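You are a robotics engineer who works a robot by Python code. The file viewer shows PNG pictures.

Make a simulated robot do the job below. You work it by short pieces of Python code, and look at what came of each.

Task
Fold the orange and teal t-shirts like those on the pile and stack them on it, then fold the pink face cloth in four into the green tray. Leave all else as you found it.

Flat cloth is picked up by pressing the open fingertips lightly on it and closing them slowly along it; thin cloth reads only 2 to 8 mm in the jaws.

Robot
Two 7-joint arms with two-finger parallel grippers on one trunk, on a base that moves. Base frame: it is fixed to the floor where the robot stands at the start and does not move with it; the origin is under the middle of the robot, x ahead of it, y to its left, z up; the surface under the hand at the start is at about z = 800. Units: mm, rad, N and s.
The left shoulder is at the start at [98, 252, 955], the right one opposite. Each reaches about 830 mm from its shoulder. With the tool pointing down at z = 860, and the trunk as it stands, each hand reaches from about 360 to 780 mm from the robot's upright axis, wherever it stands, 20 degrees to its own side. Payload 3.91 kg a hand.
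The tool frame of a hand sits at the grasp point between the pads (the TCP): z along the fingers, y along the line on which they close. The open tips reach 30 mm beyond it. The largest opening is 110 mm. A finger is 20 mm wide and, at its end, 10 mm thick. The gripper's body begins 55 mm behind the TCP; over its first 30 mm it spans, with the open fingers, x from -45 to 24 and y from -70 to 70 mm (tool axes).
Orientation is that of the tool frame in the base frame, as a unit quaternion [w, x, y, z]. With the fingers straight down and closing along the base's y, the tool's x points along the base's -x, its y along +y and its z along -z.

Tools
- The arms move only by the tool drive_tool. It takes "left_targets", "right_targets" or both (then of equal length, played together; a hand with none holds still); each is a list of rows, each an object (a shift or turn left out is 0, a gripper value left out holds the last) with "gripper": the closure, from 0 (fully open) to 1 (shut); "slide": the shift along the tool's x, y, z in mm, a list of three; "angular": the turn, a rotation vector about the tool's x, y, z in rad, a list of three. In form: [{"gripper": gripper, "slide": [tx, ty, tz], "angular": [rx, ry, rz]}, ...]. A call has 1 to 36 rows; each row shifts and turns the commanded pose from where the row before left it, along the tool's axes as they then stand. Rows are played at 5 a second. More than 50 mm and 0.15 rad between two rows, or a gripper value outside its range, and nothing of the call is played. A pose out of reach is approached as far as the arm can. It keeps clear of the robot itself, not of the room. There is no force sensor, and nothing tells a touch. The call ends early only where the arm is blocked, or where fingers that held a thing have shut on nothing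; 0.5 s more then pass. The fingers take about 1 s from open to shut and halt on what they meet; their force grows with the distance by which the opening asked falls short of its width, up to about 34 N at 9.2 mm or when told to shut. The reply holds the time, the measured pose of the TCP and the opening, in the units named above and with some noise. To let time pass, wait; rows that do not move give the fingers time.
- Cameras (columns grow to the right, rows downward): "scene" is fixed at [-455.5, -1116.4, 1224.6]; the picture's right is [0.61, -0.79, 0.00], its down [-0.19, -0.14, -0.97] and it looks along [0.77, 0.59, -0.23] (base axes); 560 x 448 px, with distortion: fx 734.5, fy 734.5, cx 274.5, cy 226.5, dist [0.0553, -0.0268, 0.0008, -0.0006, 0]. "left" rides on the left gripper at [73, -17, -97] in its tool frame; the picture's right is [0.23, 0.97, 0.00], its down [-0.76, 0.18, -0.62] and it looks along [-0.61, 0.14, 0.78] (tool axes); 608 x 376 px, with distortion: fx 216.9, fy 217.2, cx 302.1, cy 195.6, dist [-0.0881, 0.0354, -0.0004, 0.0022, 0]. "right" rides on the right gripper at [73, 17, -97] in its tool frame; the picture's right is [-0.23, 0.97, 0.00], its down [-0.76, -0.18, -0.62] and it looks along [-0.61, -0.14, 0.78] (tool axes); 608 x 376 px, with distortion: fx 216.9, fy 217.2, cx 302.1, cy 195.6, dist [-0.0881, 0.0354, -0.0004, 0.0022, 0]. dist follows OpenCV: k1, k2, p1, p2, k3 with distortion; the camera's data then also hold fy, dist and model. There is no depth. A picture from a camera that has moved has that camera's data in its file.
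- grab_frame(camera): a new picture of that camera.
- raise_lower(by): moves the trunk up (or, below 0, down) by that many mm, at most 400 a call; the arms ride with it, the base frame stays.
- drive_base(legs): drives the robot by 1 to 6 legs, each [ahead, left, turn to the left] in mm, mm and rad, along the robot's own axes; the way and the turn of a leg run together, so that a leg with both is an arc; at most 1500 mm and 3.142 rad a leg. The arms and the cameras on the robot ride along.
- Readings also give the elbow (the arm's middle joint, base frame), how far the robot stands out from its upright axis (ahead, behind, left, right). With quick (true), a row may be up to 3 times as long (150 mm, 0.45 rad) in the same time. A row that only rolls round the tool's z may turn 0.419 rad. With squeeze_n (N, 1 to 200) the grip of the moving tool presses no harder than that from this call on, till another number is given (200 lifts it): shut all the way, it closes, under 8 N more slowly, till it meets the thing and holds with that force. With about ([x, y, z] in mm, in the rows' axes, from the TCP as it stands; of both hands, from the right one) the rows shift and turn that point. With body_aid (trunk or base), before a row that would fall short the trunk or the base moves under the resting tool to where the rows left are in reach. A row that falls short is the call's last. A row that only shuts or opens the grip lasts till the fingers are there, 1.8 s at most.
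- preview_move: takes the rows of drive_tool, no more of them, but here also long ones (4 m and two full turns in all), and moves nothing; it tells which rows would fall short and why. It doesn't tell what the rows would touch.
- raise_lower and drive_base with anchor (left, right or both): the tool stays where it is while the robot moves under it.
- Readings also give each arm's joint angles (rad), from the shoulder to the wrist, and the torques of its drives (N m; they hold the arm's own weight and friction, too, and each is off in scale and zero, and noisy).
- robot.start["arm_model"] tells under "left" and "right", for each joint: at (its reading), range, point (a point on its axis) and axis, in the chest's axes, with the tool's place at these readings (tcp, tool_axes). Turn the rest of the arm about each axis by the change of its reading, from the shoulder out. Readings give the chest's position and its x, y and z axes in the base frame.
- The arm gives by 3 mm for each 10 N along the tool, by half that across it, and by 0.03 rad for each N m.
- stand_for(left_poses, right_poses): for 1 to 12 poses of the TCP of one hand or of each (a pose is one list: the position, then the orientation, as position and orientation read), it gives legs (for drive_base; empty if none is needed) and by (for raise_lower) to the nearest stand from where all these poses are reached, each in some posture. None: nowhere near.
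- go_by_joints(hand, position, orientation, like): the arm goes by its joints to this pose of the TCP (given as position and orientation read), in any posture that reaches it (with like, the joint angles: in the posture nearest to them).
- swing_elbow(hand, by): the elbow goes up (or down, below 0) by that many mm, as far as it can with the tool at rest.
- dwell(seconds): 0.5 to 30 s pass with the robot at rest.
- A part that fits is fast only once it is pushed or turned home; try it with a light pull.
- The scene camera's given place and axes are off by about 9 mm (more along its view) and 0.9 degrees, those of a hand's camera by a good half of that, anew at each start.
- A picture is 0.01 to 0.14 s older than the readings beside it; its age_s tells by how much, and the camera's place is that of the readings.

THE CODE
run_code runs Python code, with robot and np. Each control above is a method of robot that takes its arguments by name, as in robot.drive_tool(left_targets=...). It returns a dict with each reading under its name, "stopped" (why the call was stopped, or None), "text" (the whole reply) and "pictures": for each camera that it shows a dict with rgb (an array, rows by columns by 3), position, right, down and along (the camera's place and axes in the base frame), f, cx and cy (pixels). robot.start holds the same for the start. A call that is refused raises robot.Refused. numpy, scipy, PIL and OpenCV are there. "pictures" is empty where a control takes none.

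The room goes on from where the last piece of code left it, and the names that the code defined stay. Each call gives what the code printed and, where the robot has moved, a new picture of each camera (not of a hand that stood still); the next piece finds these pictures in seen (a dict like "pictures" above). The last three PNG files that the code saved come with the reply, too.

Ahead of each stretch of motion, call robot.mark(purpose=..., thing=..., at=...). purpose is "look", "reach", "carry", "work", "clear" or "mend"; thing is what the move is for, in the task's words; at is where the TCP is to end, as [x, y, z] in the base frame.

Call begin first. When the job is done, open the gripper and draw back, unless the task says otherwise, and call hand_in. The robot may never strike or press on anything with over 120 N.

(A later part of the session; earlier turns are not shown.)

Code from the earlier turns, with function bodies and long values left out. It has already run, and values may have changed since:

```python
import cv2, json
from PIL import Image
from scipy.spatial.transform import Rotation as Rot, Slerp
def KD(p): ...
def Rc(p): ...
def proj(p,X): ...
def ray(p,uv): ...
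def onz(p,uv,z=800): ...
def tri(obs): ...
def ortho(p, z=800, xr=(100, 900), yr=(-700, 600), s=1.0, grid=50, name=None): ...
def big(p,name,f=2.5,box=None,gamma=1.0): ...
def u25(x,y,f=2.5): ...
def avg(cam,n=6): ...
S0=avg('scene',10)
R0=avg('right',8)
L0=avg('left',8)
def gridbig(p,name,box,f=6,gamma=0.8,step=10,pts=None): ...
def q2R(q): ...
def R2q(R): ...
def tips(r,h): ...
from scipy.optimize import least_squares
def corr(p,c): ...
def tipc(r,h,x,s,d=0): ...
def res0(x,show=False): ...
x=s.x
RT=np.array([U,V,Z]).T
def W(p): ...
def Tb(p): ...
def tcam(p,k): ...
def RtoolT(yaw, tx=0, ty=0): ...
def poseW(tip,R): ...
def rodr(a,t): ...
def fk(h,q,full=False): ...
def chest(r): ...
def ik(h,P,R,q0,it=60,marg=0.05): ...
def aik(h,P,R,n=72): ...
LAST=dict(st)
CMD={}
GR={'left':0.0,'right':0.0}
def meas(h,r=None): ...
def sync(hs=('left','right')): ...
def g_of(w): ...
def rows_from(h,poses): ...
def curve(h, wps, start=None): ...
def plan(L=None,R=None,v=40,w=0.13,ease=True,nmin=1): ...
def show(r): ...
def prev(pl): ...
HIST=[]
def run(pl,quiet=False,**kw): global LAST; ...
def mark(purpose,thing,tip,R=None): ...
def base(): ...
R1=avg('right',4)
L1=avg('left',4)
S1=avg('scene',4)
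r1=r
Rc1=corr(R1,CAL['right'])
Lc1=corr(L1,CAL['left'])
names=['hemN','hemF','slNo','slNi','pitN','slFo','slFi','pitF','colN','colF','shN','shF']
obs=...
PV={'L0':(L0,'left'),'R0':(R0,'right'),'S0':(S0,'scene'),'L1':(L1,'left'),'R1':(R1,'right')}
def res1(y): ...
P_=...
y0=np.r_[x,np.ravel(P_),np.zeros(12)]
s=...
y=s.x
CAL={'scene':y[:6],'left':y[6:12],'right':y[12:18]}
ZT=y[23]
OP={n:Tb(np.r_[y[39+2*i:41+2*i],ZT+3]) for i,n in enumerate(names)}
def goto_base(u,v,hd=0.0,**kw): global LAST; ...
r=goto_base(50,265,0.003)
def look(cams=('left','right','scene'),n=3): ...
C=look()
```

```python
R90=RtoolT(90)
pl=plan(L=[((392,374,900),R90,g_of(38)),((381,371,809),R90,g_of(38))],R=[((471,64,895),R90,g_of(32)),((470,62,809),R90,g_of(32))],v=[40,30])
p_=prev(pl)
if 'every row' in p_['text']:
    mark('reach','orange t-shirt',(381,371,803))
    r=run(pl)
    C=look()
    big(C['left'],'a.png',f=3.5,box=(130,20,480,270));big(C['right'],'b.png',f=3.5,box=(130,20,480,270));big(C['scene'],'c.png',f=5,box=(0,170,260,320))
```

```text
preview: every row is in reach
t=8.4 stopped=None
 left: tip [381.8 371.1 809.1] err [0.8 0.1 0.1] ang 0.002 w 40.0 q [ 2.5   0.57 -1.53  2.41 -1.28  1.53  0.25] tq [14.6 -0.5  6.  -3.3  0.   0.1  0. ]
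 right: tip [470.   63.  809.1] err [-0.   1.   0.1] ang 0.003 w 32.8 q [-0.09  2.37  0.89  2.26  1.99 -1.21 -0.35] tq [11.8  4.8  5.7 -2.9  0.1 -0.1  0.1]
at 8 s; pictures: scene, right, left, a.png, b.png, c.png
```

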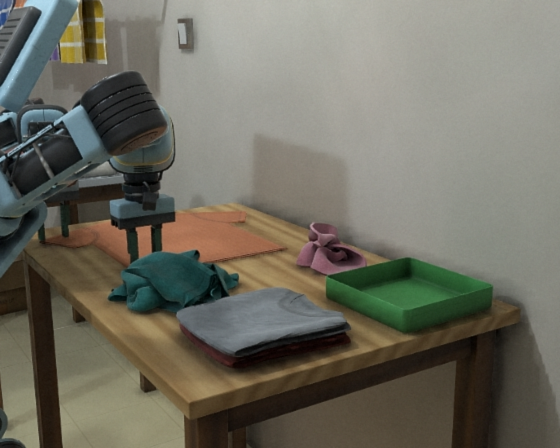

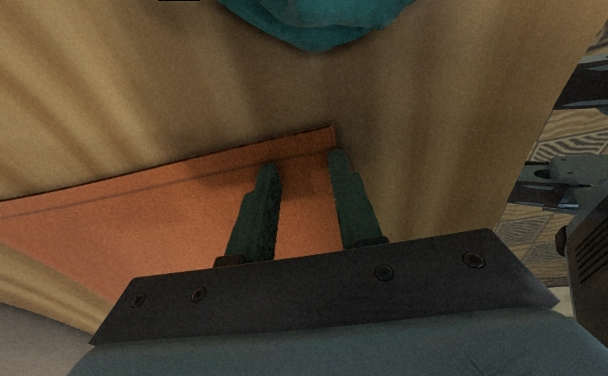

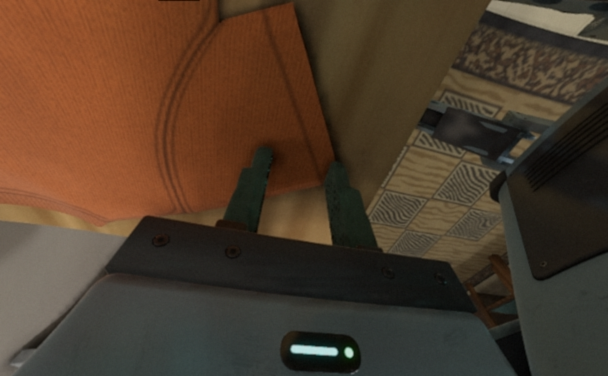

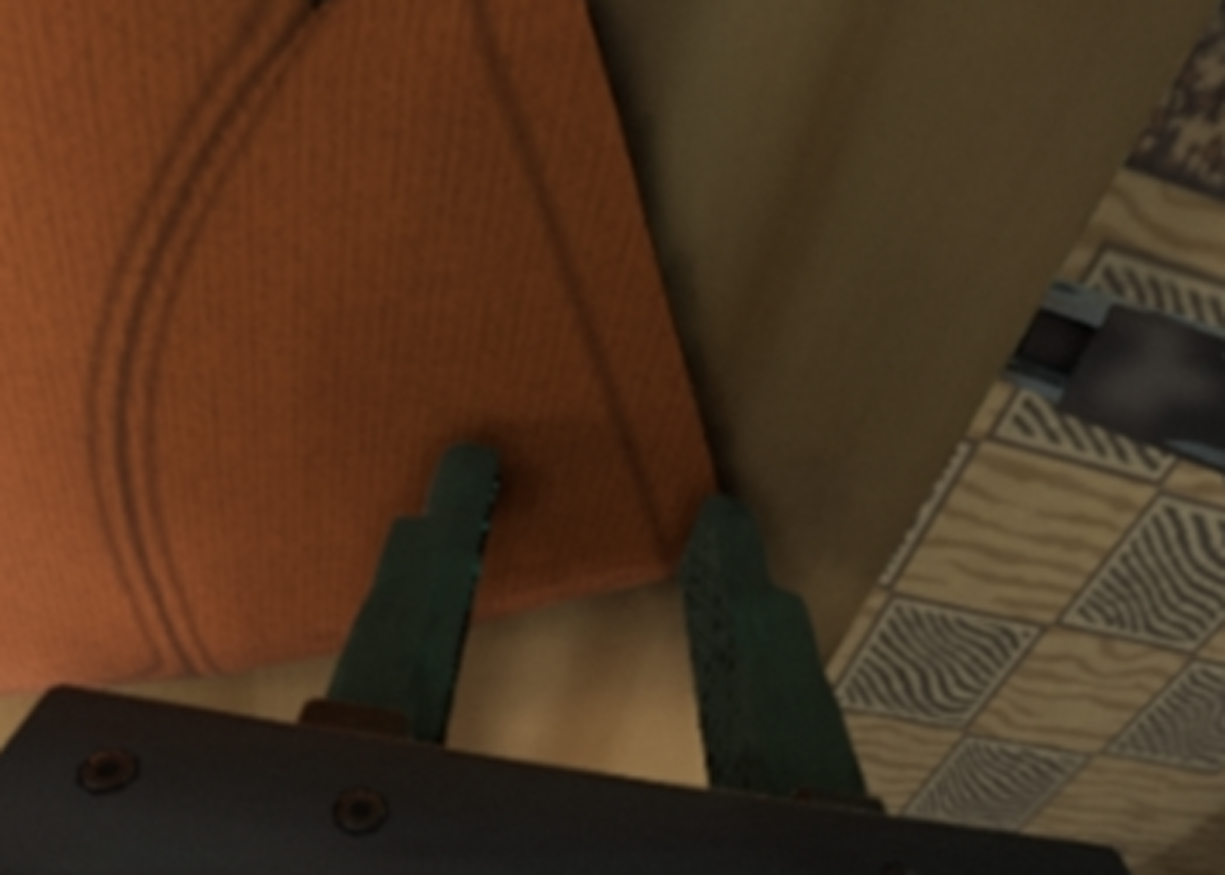

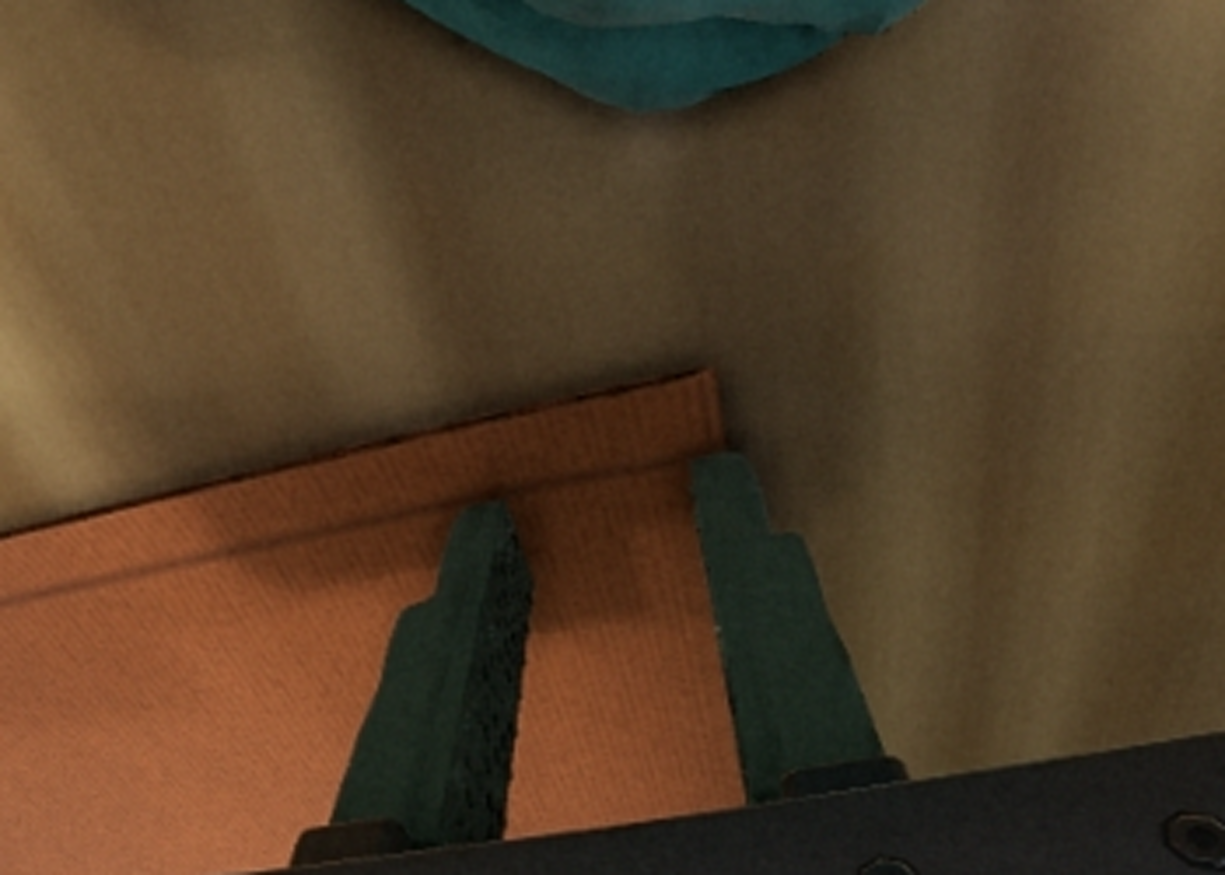

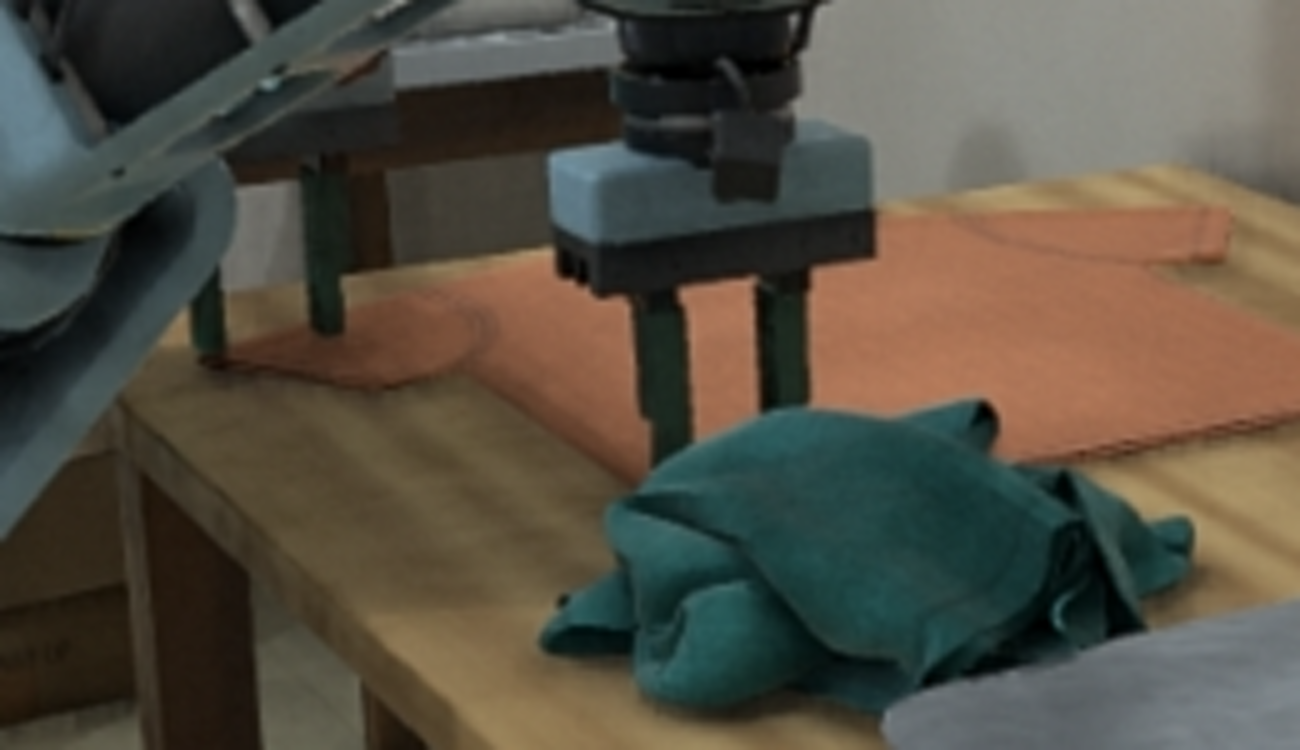

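```python
def force(h,r,r0):
    c,cR_=chest(r);P,R_,ax,pt=fk(h,r[h+'_joint angles'],True)
    J=np.cross(ax,P-pt)/1000.
    dt=np.array(r[h+'_joint torques'])-np.array(r0[h+'_joint torques'])
    F=np.linalg.lstsq(J,dt,rcond=None)[0]
    return -Tb(cR_@F)
def step(dl=None,dr=None,gl=None,gr=None,n=1,**kw):
    pl={}
    for h,d,g in(('left',dl,gl),('right',dr,gr)):
        if d is None and g is None: continue
        d=np.zeros(3) if d is None else np.array(d,float);t,R=CMD[h]
        pl[h]=[(t+d*(i+1)/n,R,(GR[h] if g is None else GR[h]+(g-GR[h])*(i+1)/n)) for i in range(n)]
    return run(pl,**kw)
r0=LAST
r=step((0,0,-8),(0,0,-8),n=2)
for h in('left','right'): print(h,force(h,r,r0))
```

```text
t=9.4 stopped=None
 left: tip [381.6 371.  803.6] err [ 0.6 -0.   2.6] ang 0.000 w 37.4 q [ 2.49  0.57 -1.54  2.41 -1.3   1.52  0.26] tq [12.2 -0.4  4.  -2.7 -0.   0.   0. ]
 right: tip [470.2  62.9 801.9] err [0.2 0.9 0.9] ang 0.004 w 29.9 q [-0.1   2.37  0.88  2.26  1.97 -1.19 -0.34] tq [11.6  4.7  5.  -1.8  0.2 -0.2  0.2]
left [-0.483 -0.462  8.866]
right [2.427 1.093 0.481]
at 9 s; pictures: scene, right, left
```

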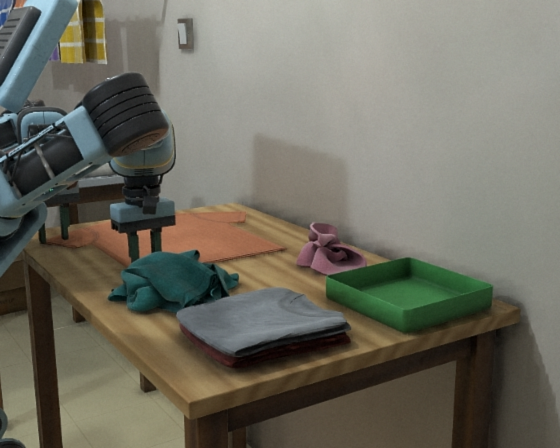

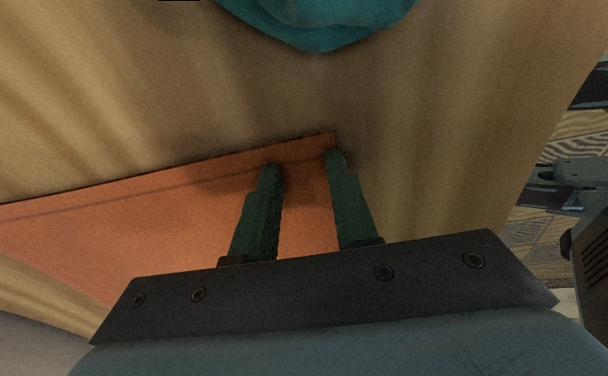

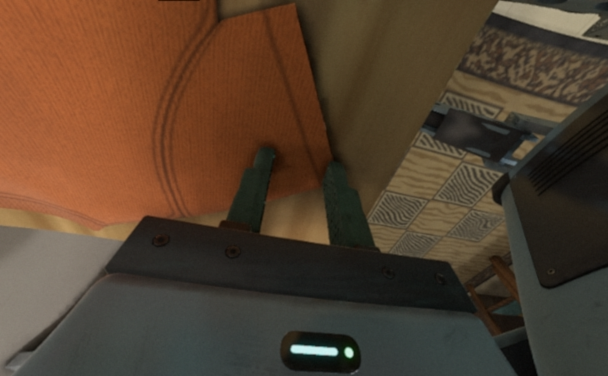

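```python
def rows_from(h,poses):
    tp,Rp=CMD[h];Pp=tp-30*Rp[:,2];rows=[];gp=GR[h]
    for tip,R,g in poses:
        P=np.array(tip,float)-30*R[:,2]
        row={'slide':[float(a) for a in Rp.T@(P-Pp)],'angular':[float(a) for a in Rot.from_matrix(Rp.T@R).as_rotvec()]}
        if g is not None and abs(g-gp)>1e-6: row['gripper']=float(np.clip(g,0,1));gp=g
        rows.append(row);Pp,Rp=P,R
    return rows
def pinch_rows(h,shift,n=6,dz=0,hold=2):
    t,R=CMD[h];w0=LAST[h+'_gripper_width'];out=[]
    t=t+[0,0,dz];out.append((t,R,GR[h]))
    for i in range(n):
        f=(i+1)/n;out.append((t+np.array(shift,float)*f,R,g_of(w0*(1-f))))
    return out+[out[-1]]*hold
mark('reach','orange t-shirt',(398,371,802))
r=run({'left':pinch_rows('left',(17,0,0),dz=0.5),'right':pinch_rows('right',(14,0,0),dz=-1.2)})
for h in('left','right'): print(h,force(h,r,r0))
def hands(C,f=3.5,box=(130,20,480,270),name='a.png',gamma=0.8):
    ims=[cv2.resize(C[k]['rgb'][box[1]:box[3],box[0]:box[2]],None,fx=f,fy=f,interpolation=cv2.INTER_CUBIC) for k in('left','right')]
    Image.fromarray((255*(np.hstack(ims)/255.)**gamma).astype(np.uint8)).save(name)
C=look();hands(C,f=3.6,box=(200,70,410,260));big(C['scene'],'c.png',f=5,box=(0,170,260,320))
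```

```text
t=11.3 stopped=None
 left: tip [397.5 370.8 803.8] err [-0.5 -0.2  2.3] ang 0.006 w 3.6 q [ 2.48  0.58 -1.55  2.37 -1.32  1.53  0.2 ] tq [13.2 -0.9  4.7 -3.1 -0.4  0.2  0. ]
 right: tip [482.7  62.8 801.8] err [-1.3  0.8  2. ] ang 0.003 w 4.7 q [-0.12  2.38  0.88  2.22  1.97 -1.19 -0.37] tq [10.9  4.2  4.2 -2.7 -0.2 -0.2  0.2]
left [-0.919  0.788  5.912]
right [-0.448  2.734  3.148]
at 11 s; pictures: scene, right, left, a.png, c.png
```

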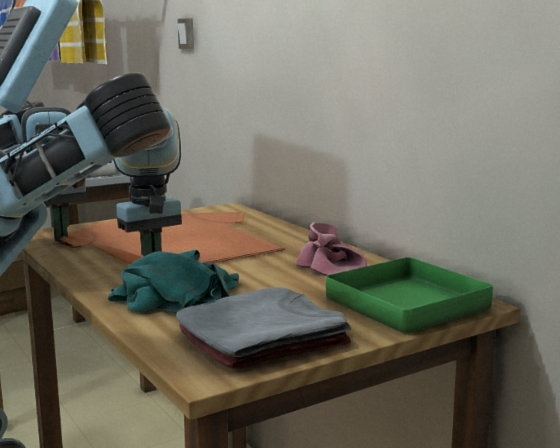

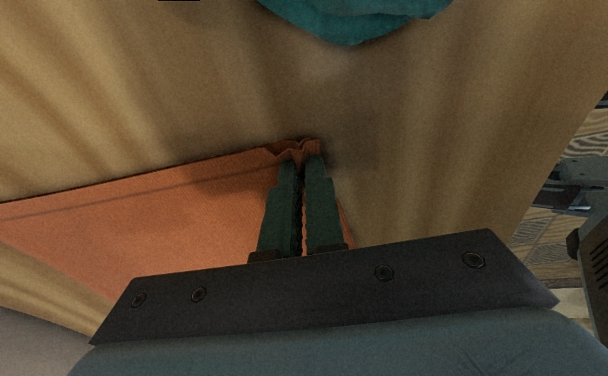

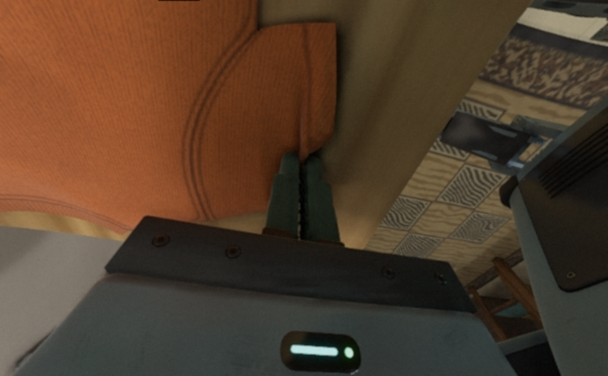

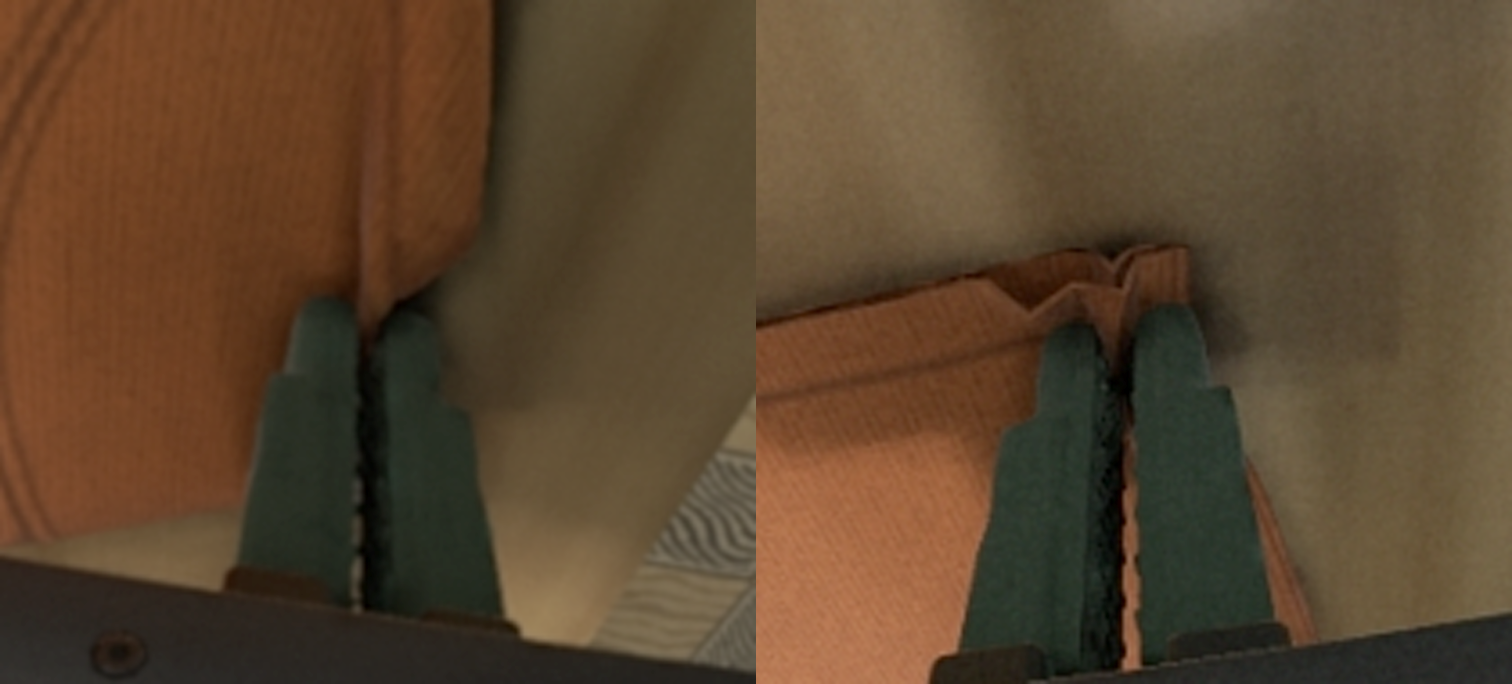

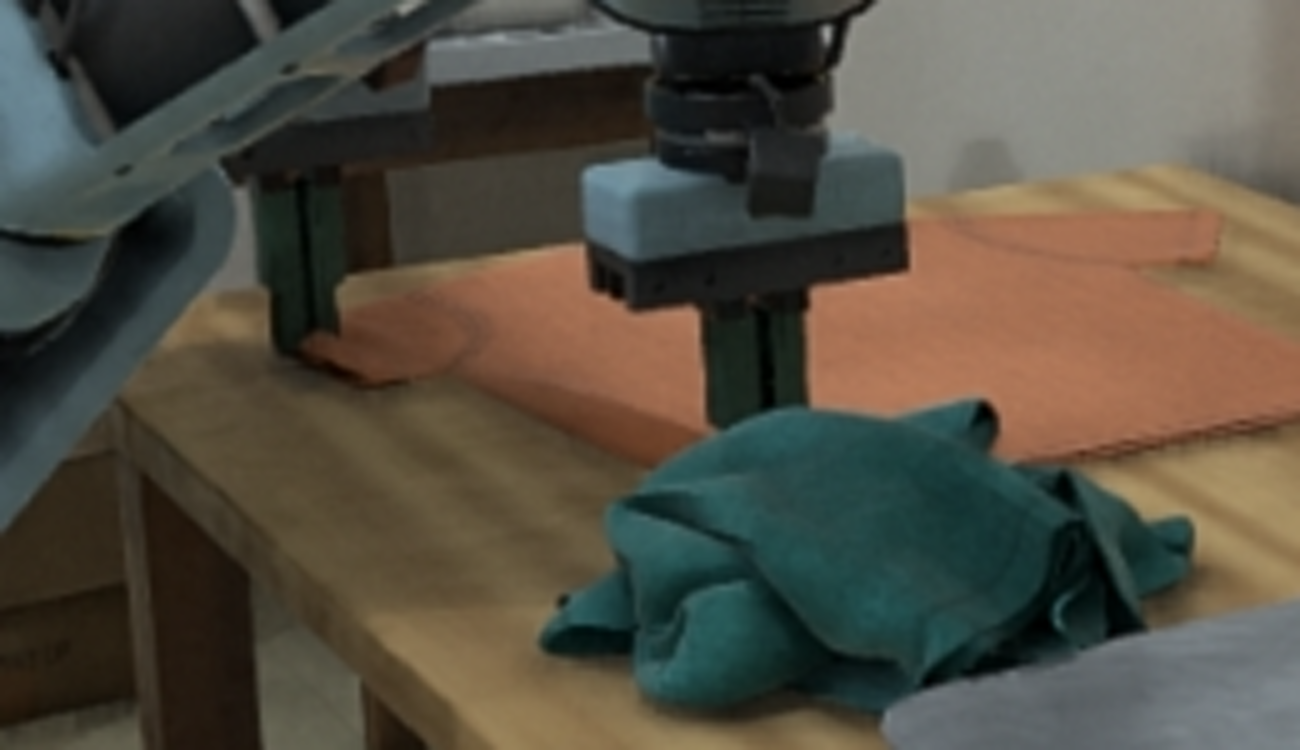

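```python
def arc(p0,p1,h,yaw,t0,t1,n=6,pw=1.0):
    p0=np.array(p0,float);p1=np.array(p1,float);out=[]
    yw=np.broadcast_to(yaw,(2,))
    for i in range(1,n+1):
        a=np.pi*i/n;f=0.5*(1-np.cos(a))*0.7+0.3*i/n
        p=p0+(p1-p0)*f;p[2]+=h*np.sin(a)**pw if i<n else 0
        out.append((p,RtoolT(yw[0]+(yw[1]-yw[0])*f,t0+(t1-t0)*f),None))
    return out
pl=plan(L=arc(CMD['left'][0],(634,371,822),92,90,0,-28),R=arc(CMD['right'][0],(553,62,818),36,90,0,-32),v=22)
p_=prev(pl);print(len(pl['left']))
if 'every row' in p_['text']:
    mark('work','orange t-shirt',(634,371,822),RtoolT(90,-28))
    r=run(pl)
    C=look();big(C['left'],'a.png',f=2.5,box=(0,0,608,290),gamma=0.8);big(C['right'],'b.png',f=2.5,box=(0,0,608,290),gamma=0.8);big(C['scene'],'c.png',f=5,box=(20,160,300,310))
```

```text
preview: every row is in reach
16
t=15.0 stopped=None
 left: tip [634.3 371.6 822.2] err [0.3 0.6 0.2] ang 0.006 w 3.6 q [ 2.43  0.14 -1.79  0.83 -0.99  1.93 -0.86] tq [23.9  0.7  5.2 -3.   0.1  0.4  0.1]
 right: tip [553.7  62.7 818.6] err [0.7 0.7 0.6] ang 0.005 w 4.7 q [-0.63  2.56  1.29  1.44  2.23 -1.85 -0.7 ] tq [18.9  1.2  6.6 -1.2  0.5 -0.4  0.1]
at 15 s; pictures: scene, right, left, a.png, b.png, c.png
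```

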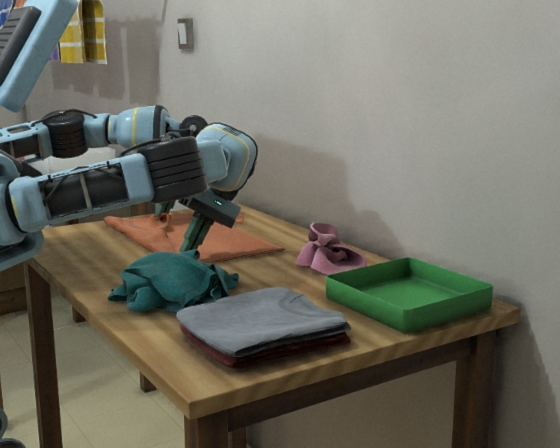

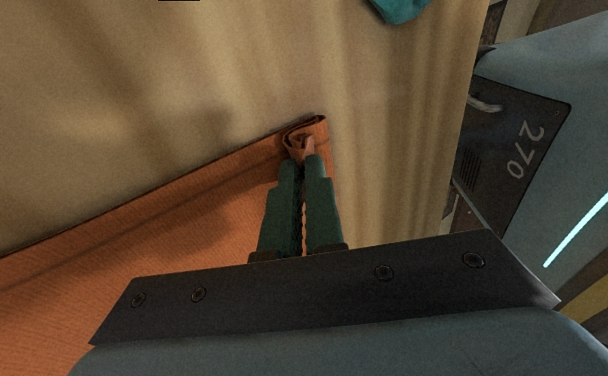

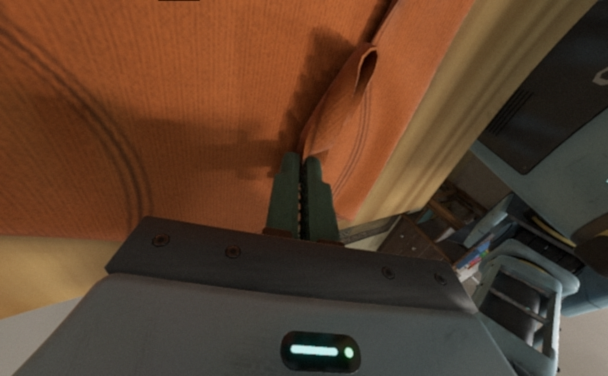

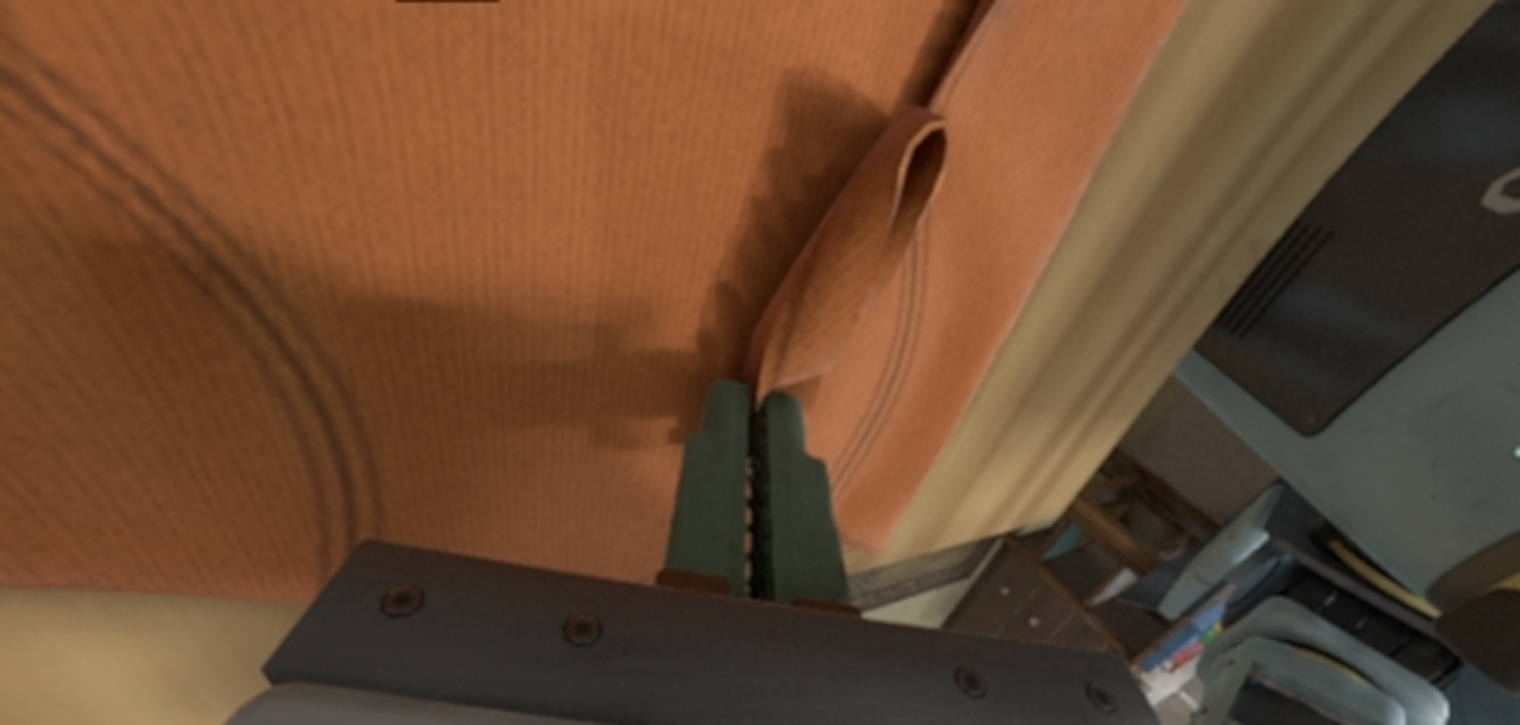

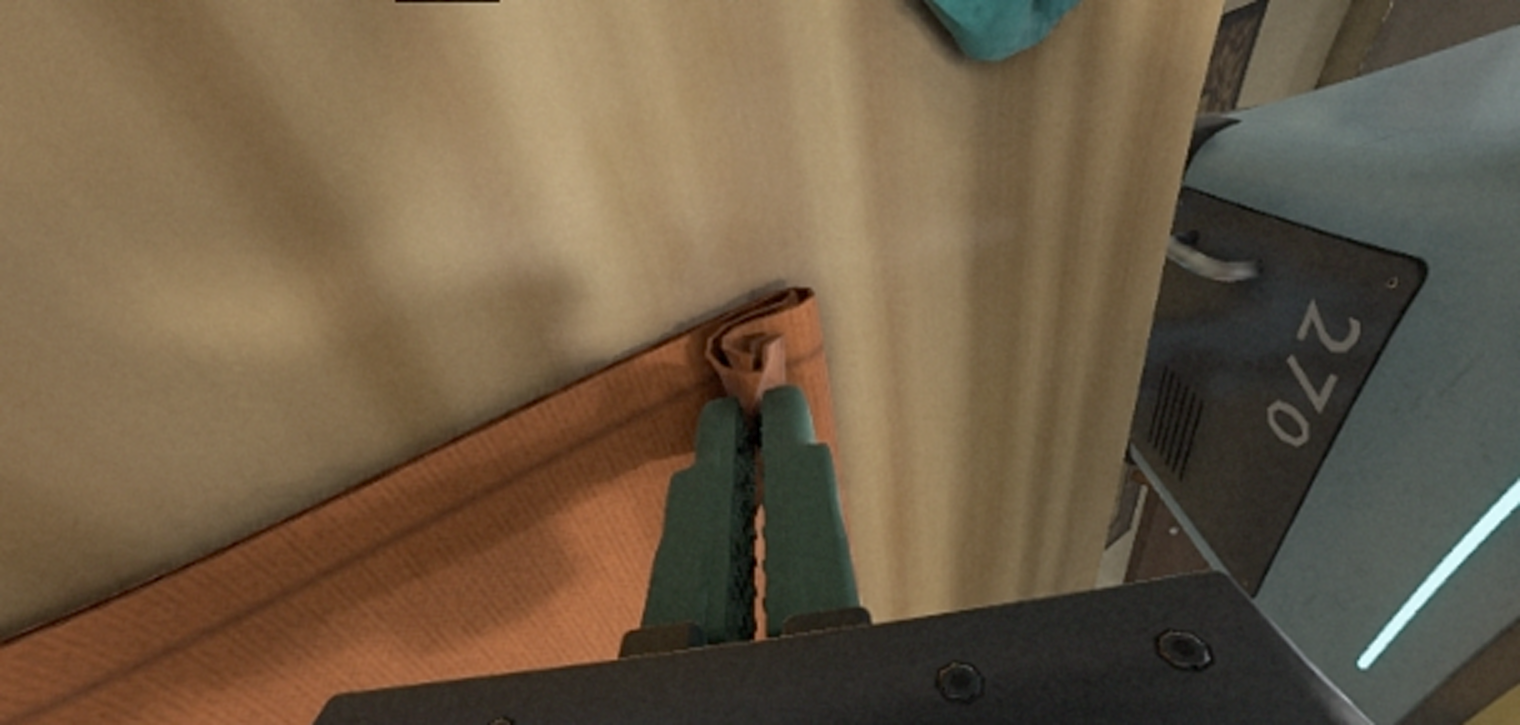

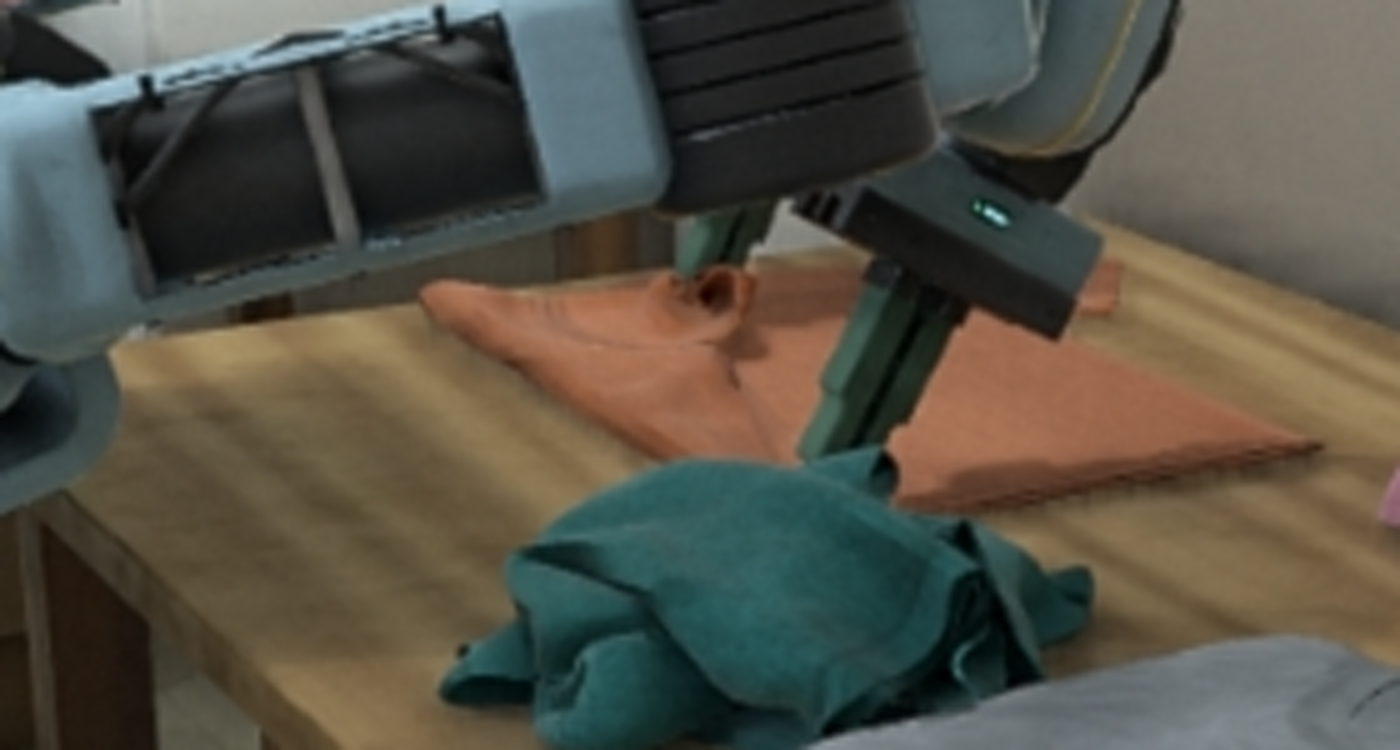

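```python
def orth2(C,z=806,xr=(400,900),yr=(0,520),s=1.4,name='a.png',keys=('left','right'),grid=50):
    Image.fromarray(np.hstack([ortho(C[k],z=z,xr=xr,yr=yr,s=s,grid=grid) for k in keys])).save(name)
orth2(C,z=806,xr=(440,800))
print(onz(C['right'],u25(812,290),806),onz(C['right'],u25(0,640),803),onz(C['left'],u25(885,550),810),onz(C['left'],u25(1185,5),806),onz(C['left'],u25(1050,270),807))
```

```text
[522.37   39.738 806.   ] [703.032  38.194 803.   ] [521.772 468.101 810.   ] [514.968 250.72  806.   ] [509.594 325.385 807.   ]
at 15 s; pictures: a.png
```

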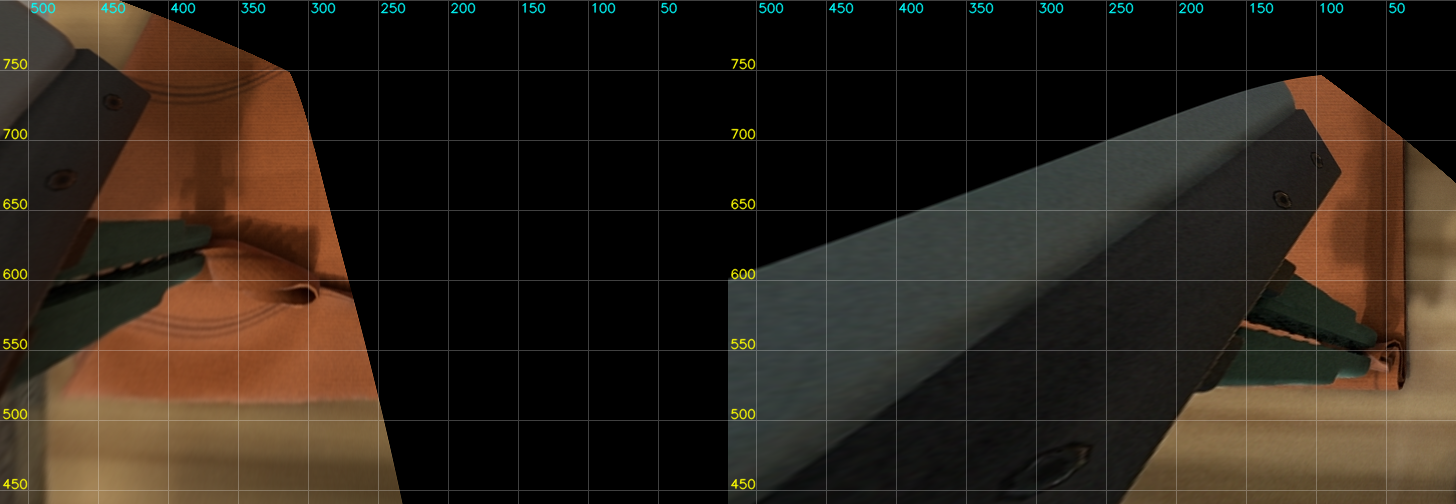

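```python
mark('clear','orange t-shirt',(690,374,900))
tl,tr=CMD['left'][0],CMD['right'][0]
pl={'left':[(tl+[4,0,1],RtoolT(90,-26),g_of(16)),(tl+[10,0,2],RtoolT(90,-24),g_of(30)),(tl+[16,0,2],RtoolT(90,-22),g_of(38)),(tl+[28,0,1],RtoolT(90,-18),None),(tl+[44,0,0],RtoolT(90,-13),None),(tl+[60,0,2],RtoolT(90,-8),None),(tl+[72,1,16],RtoolT(90,-3),None),(tl+[74,2,46],RtoolT(90,0),None),(tl+[74,3,76],RtoolT(90,0),g_of(38))],
'right':[(tr+[4,0,1],RtoolT(90,-30),g_of(16)),(tr+[9,0,2],RtoolT(90,-27),g_of(31)),(tr+[16,0,2],RtoolT(90,-24),None),(tr+[28,0,0],RtoolT(90,-20),None),(tr+[44,0,-1],RtoolT(90,-15),None),(tr+[62,0,2],RtoolT(90,-10),None),(tr+[86,0,22],RtoolT(90,-4),None),(tr+[108,0,62],RtoolT(90,0),None),(tr+[116,0,105],RtoolT(90,0),g_of(31))]}
p_=prev(pl)
if 'every row' in p_['text']:
    r=run(pl)
    C=look();big(C['left'],'a.png',f=2.5,box=(0,0,608,290),gamma=0.8);big(C['right'],'b.png',f=2.5,box=(0,0,608,290),gamma=0.8);big(C['scene'],'c.png',f=5,box=(20,160,300,310))
```

```text
preview: right hand would fall short: row 9 (row 9: joint 2 at its end (1 is at the shoulder); short by 42.0 mm and 0.0 rad; another posture of the arm reaches the last pose; with body_aid the robot looks for a place from which the rows are in reach)
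at 15 s; pictures: scene
```

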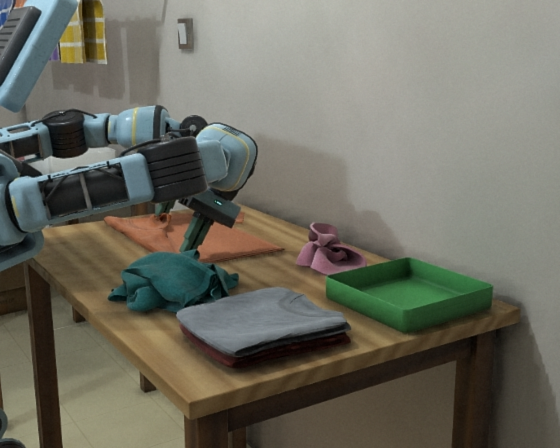

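```python
def sols(h,tip,R,r=None,bs=None,n=72):
    r=r or LAST;c,cR_=chest(r)
    P=np.array(tip,float)-30*R[:,2]
    if bs is not None: P,R=tohyp(P,R,bs)
    return aik(h,cR_.T@(W(P)-c),cR_.T@RT@R,n)
def tohyp(P,R,bs):
    b=base();Rz=Rot.from_euler('z',b[2]-bs[2]).as_matrix()
    return Rz@(np.array(P,float)-[bs[0],bs[1],0])+[b[0],b[1],0],Rz@R
def fkT(h,q,r=None):
    c,cR_=chest(r or LAST);P,R_,ax,pt=fk(h,q,True);R_=RT.T@cR_@R_
    return Tb(c+cR_@P)+30*R_[:,2],R_,Tb(c+pt@cR_.T)
b=base()
for s0 in[(560,-200,900),(450,-280,940),(400,-330,950),(350,-380,950),(330,-420,950)]:
  for s1 in[(600,-190,930),(400,-330,950)]:
    A=np.array(s0)+[b[0],b[1],0];B=np.array(s1)+[b[0],b[1],0]
    Q,m,E=sols('right',A,R90,n=36);QA=Q[(m>0.02)&(Q[:,1]>1.57)&(Q[:,5]<0)&(Q[:,0]<1.5)]
    Q,m,E=sols('right',B,R90,n=36);QB=Q[(m>0.05)&(Q[:,1]<1.57)&(Q[:,5]<0)&(Q[:,0]>1.8)]
    best=None
    for qa in QA:
        for qb in QB:
            T=np.array([fkT('right',qa+(qb-qa)*f)[0] for f in np.linspace(0,1,7)])
            d=B-A;t=np.clip((T-A)@d/max(d@d,1),0,1);dev=np.linalg.norm(T-A-np.outer(t,d),axis=1).max()
            if best is None or dev<best[0]: best=(round(dev),round(T[:,2].min()),qa.round(2),qb.round(2))
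    print(s0,s1,best)
```

```text
(560, -200, 900) (600, -190, 930) (371, 799, array([-0.37,  2.5 ,  1.29,  1.58,  1.99, -1.62, -0.66]), array([ 2.85,  0.48, -1.99,  1.32,  2.11, -1.61, -0.82]))
(560, -200, 900) (400, -330, 950) None
(450, -280, 940) (600, -190, 930) (178, 840, array([ 0.19,  2.27,  0.83,  1.96,  2.22, -1.54, -0.74]), array([ 2.85,  0.48, -1.99,  1.32,  2.11, -1.61, -0.82]))
(450, -280, 940) (400, -330, 950) None
(400, -330, 950) (600, -190, 930) (111, 854, array([ 0.29,  2.03,  0.88,  2.07,  2.17, -1.73, -0.72]), array([ 2.85,  0.48, -1.99,  1.32,  2.11, -1.61, -0.82]))
(400, -330, 950) (400, -330, 950) None
(350, -380, 950) (600, -190, 930) (74, 871, array([ 0.8 ,  1.94,  0.41,  2.16,  2.19, -1.78, -0.84]), array([ 2.85,  0.48, -1.99,  1.32,  2.11, -1.61, -0.82]))
(350, -380, 950) (400, -330, 950) None
(330, -420, 950) (600, -190, 930) (58, 882, array([ 1.04,  1.76,  0.27,  2.15,  2.12, -1.98, -0.87]), array([ 2.85,  0.48, -1.99,  1.32,  2.11, -1.61, -0.82]))
(330, -420, 950) (400, -330, 950) None
at 15 s; pictures: none, as the robot has not moved
```

```python
mark('clear','orange t-shirt',(690,374,900))
Lw=[(tl+[4,0,1],RtoolT(90,-26),g_of(16)),(tl+[10,0,2],RtoolT(90,-24),g_of(30)),(tl+[16,0,2],RtoolT(90,-22),g_of(38)),(tl+[28,0,1],RtoolT(90,-18),None),(tl+[44,0,0],RtoolT(90,-13),None),(tl+[60,0,2],RtoolT(90,-8),None),(tl+[72,1,16],RtoolT(90,-3),None),(tl+[74,2,44],RtoolT(90,0),None),(tl+[74,3,70],RtoolT(90,0),None)]
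Lw+=[Lw[-1]]*6
Rw=[(tr+[4,0,1],RtoolT(90,-30),g_of(16)),(tr+[9,0,2],RtoolT(90,-27),g_of(32)),(tr+[16,0,2],RtoolT(90,-24),None),(tr+[28,0,0],RtoolT(90,-20),None),(tr+[44,0,-1],RtoolT(90,-15),None),(tr+[60,0,3],RtoolT(90,-10),None),(tr+[68,-2,24],RtoolT(90,-4),None),(tr+[60,-10,60],RtoolT(90,0),None)]
Rw+=[(np.array(p,float),R90,None) for p in[(593,40,912),(568,22,944),(540,2,970),(510,-18,992),(480,-38,1008),(458,-54,1017),(448,-62,1020)]]
pl={'left':Lw,'right':Rw}
p_=prev(pl)
if 'every row' in p_['text']:
    r=run(pl)
    C=look();big(C['left'],'a.png',f=2.5,box=(0,0,608,290),gamma=0.8);big(C['right'],'b.png',f=2.5,box=(0,0,608,290),gamma=0.8);big(C['scene'],'c.png',f=5,box=(20,160,300,310))
```

```text
preview: every row is in reach
t=18.5 stopped=None
 left: tip [708.4 375.  892. ] err [0.4 1.  0. ] ang 0.005 w 38.2 q [ 2.6   0.18 -1.78  0.93 -1.2   1.68 -0.86] tq [23.   0.5  5.6 -3.8 -0.   0.2  0.1]
 right: tip [ 447.9  -60.8 1019.7] err [-0.1  1.2 -0.3] ang 0.003 w 31.7 q [ 0.31  2.11  1.01  1.92  2.28 -1.87 -0.74] tq [ 9.  10.3  5.6 -3.9  0.1 -0.1  0.2]
at 18 s; pictures: scene, right, left, a.png, b.png, c.png
```

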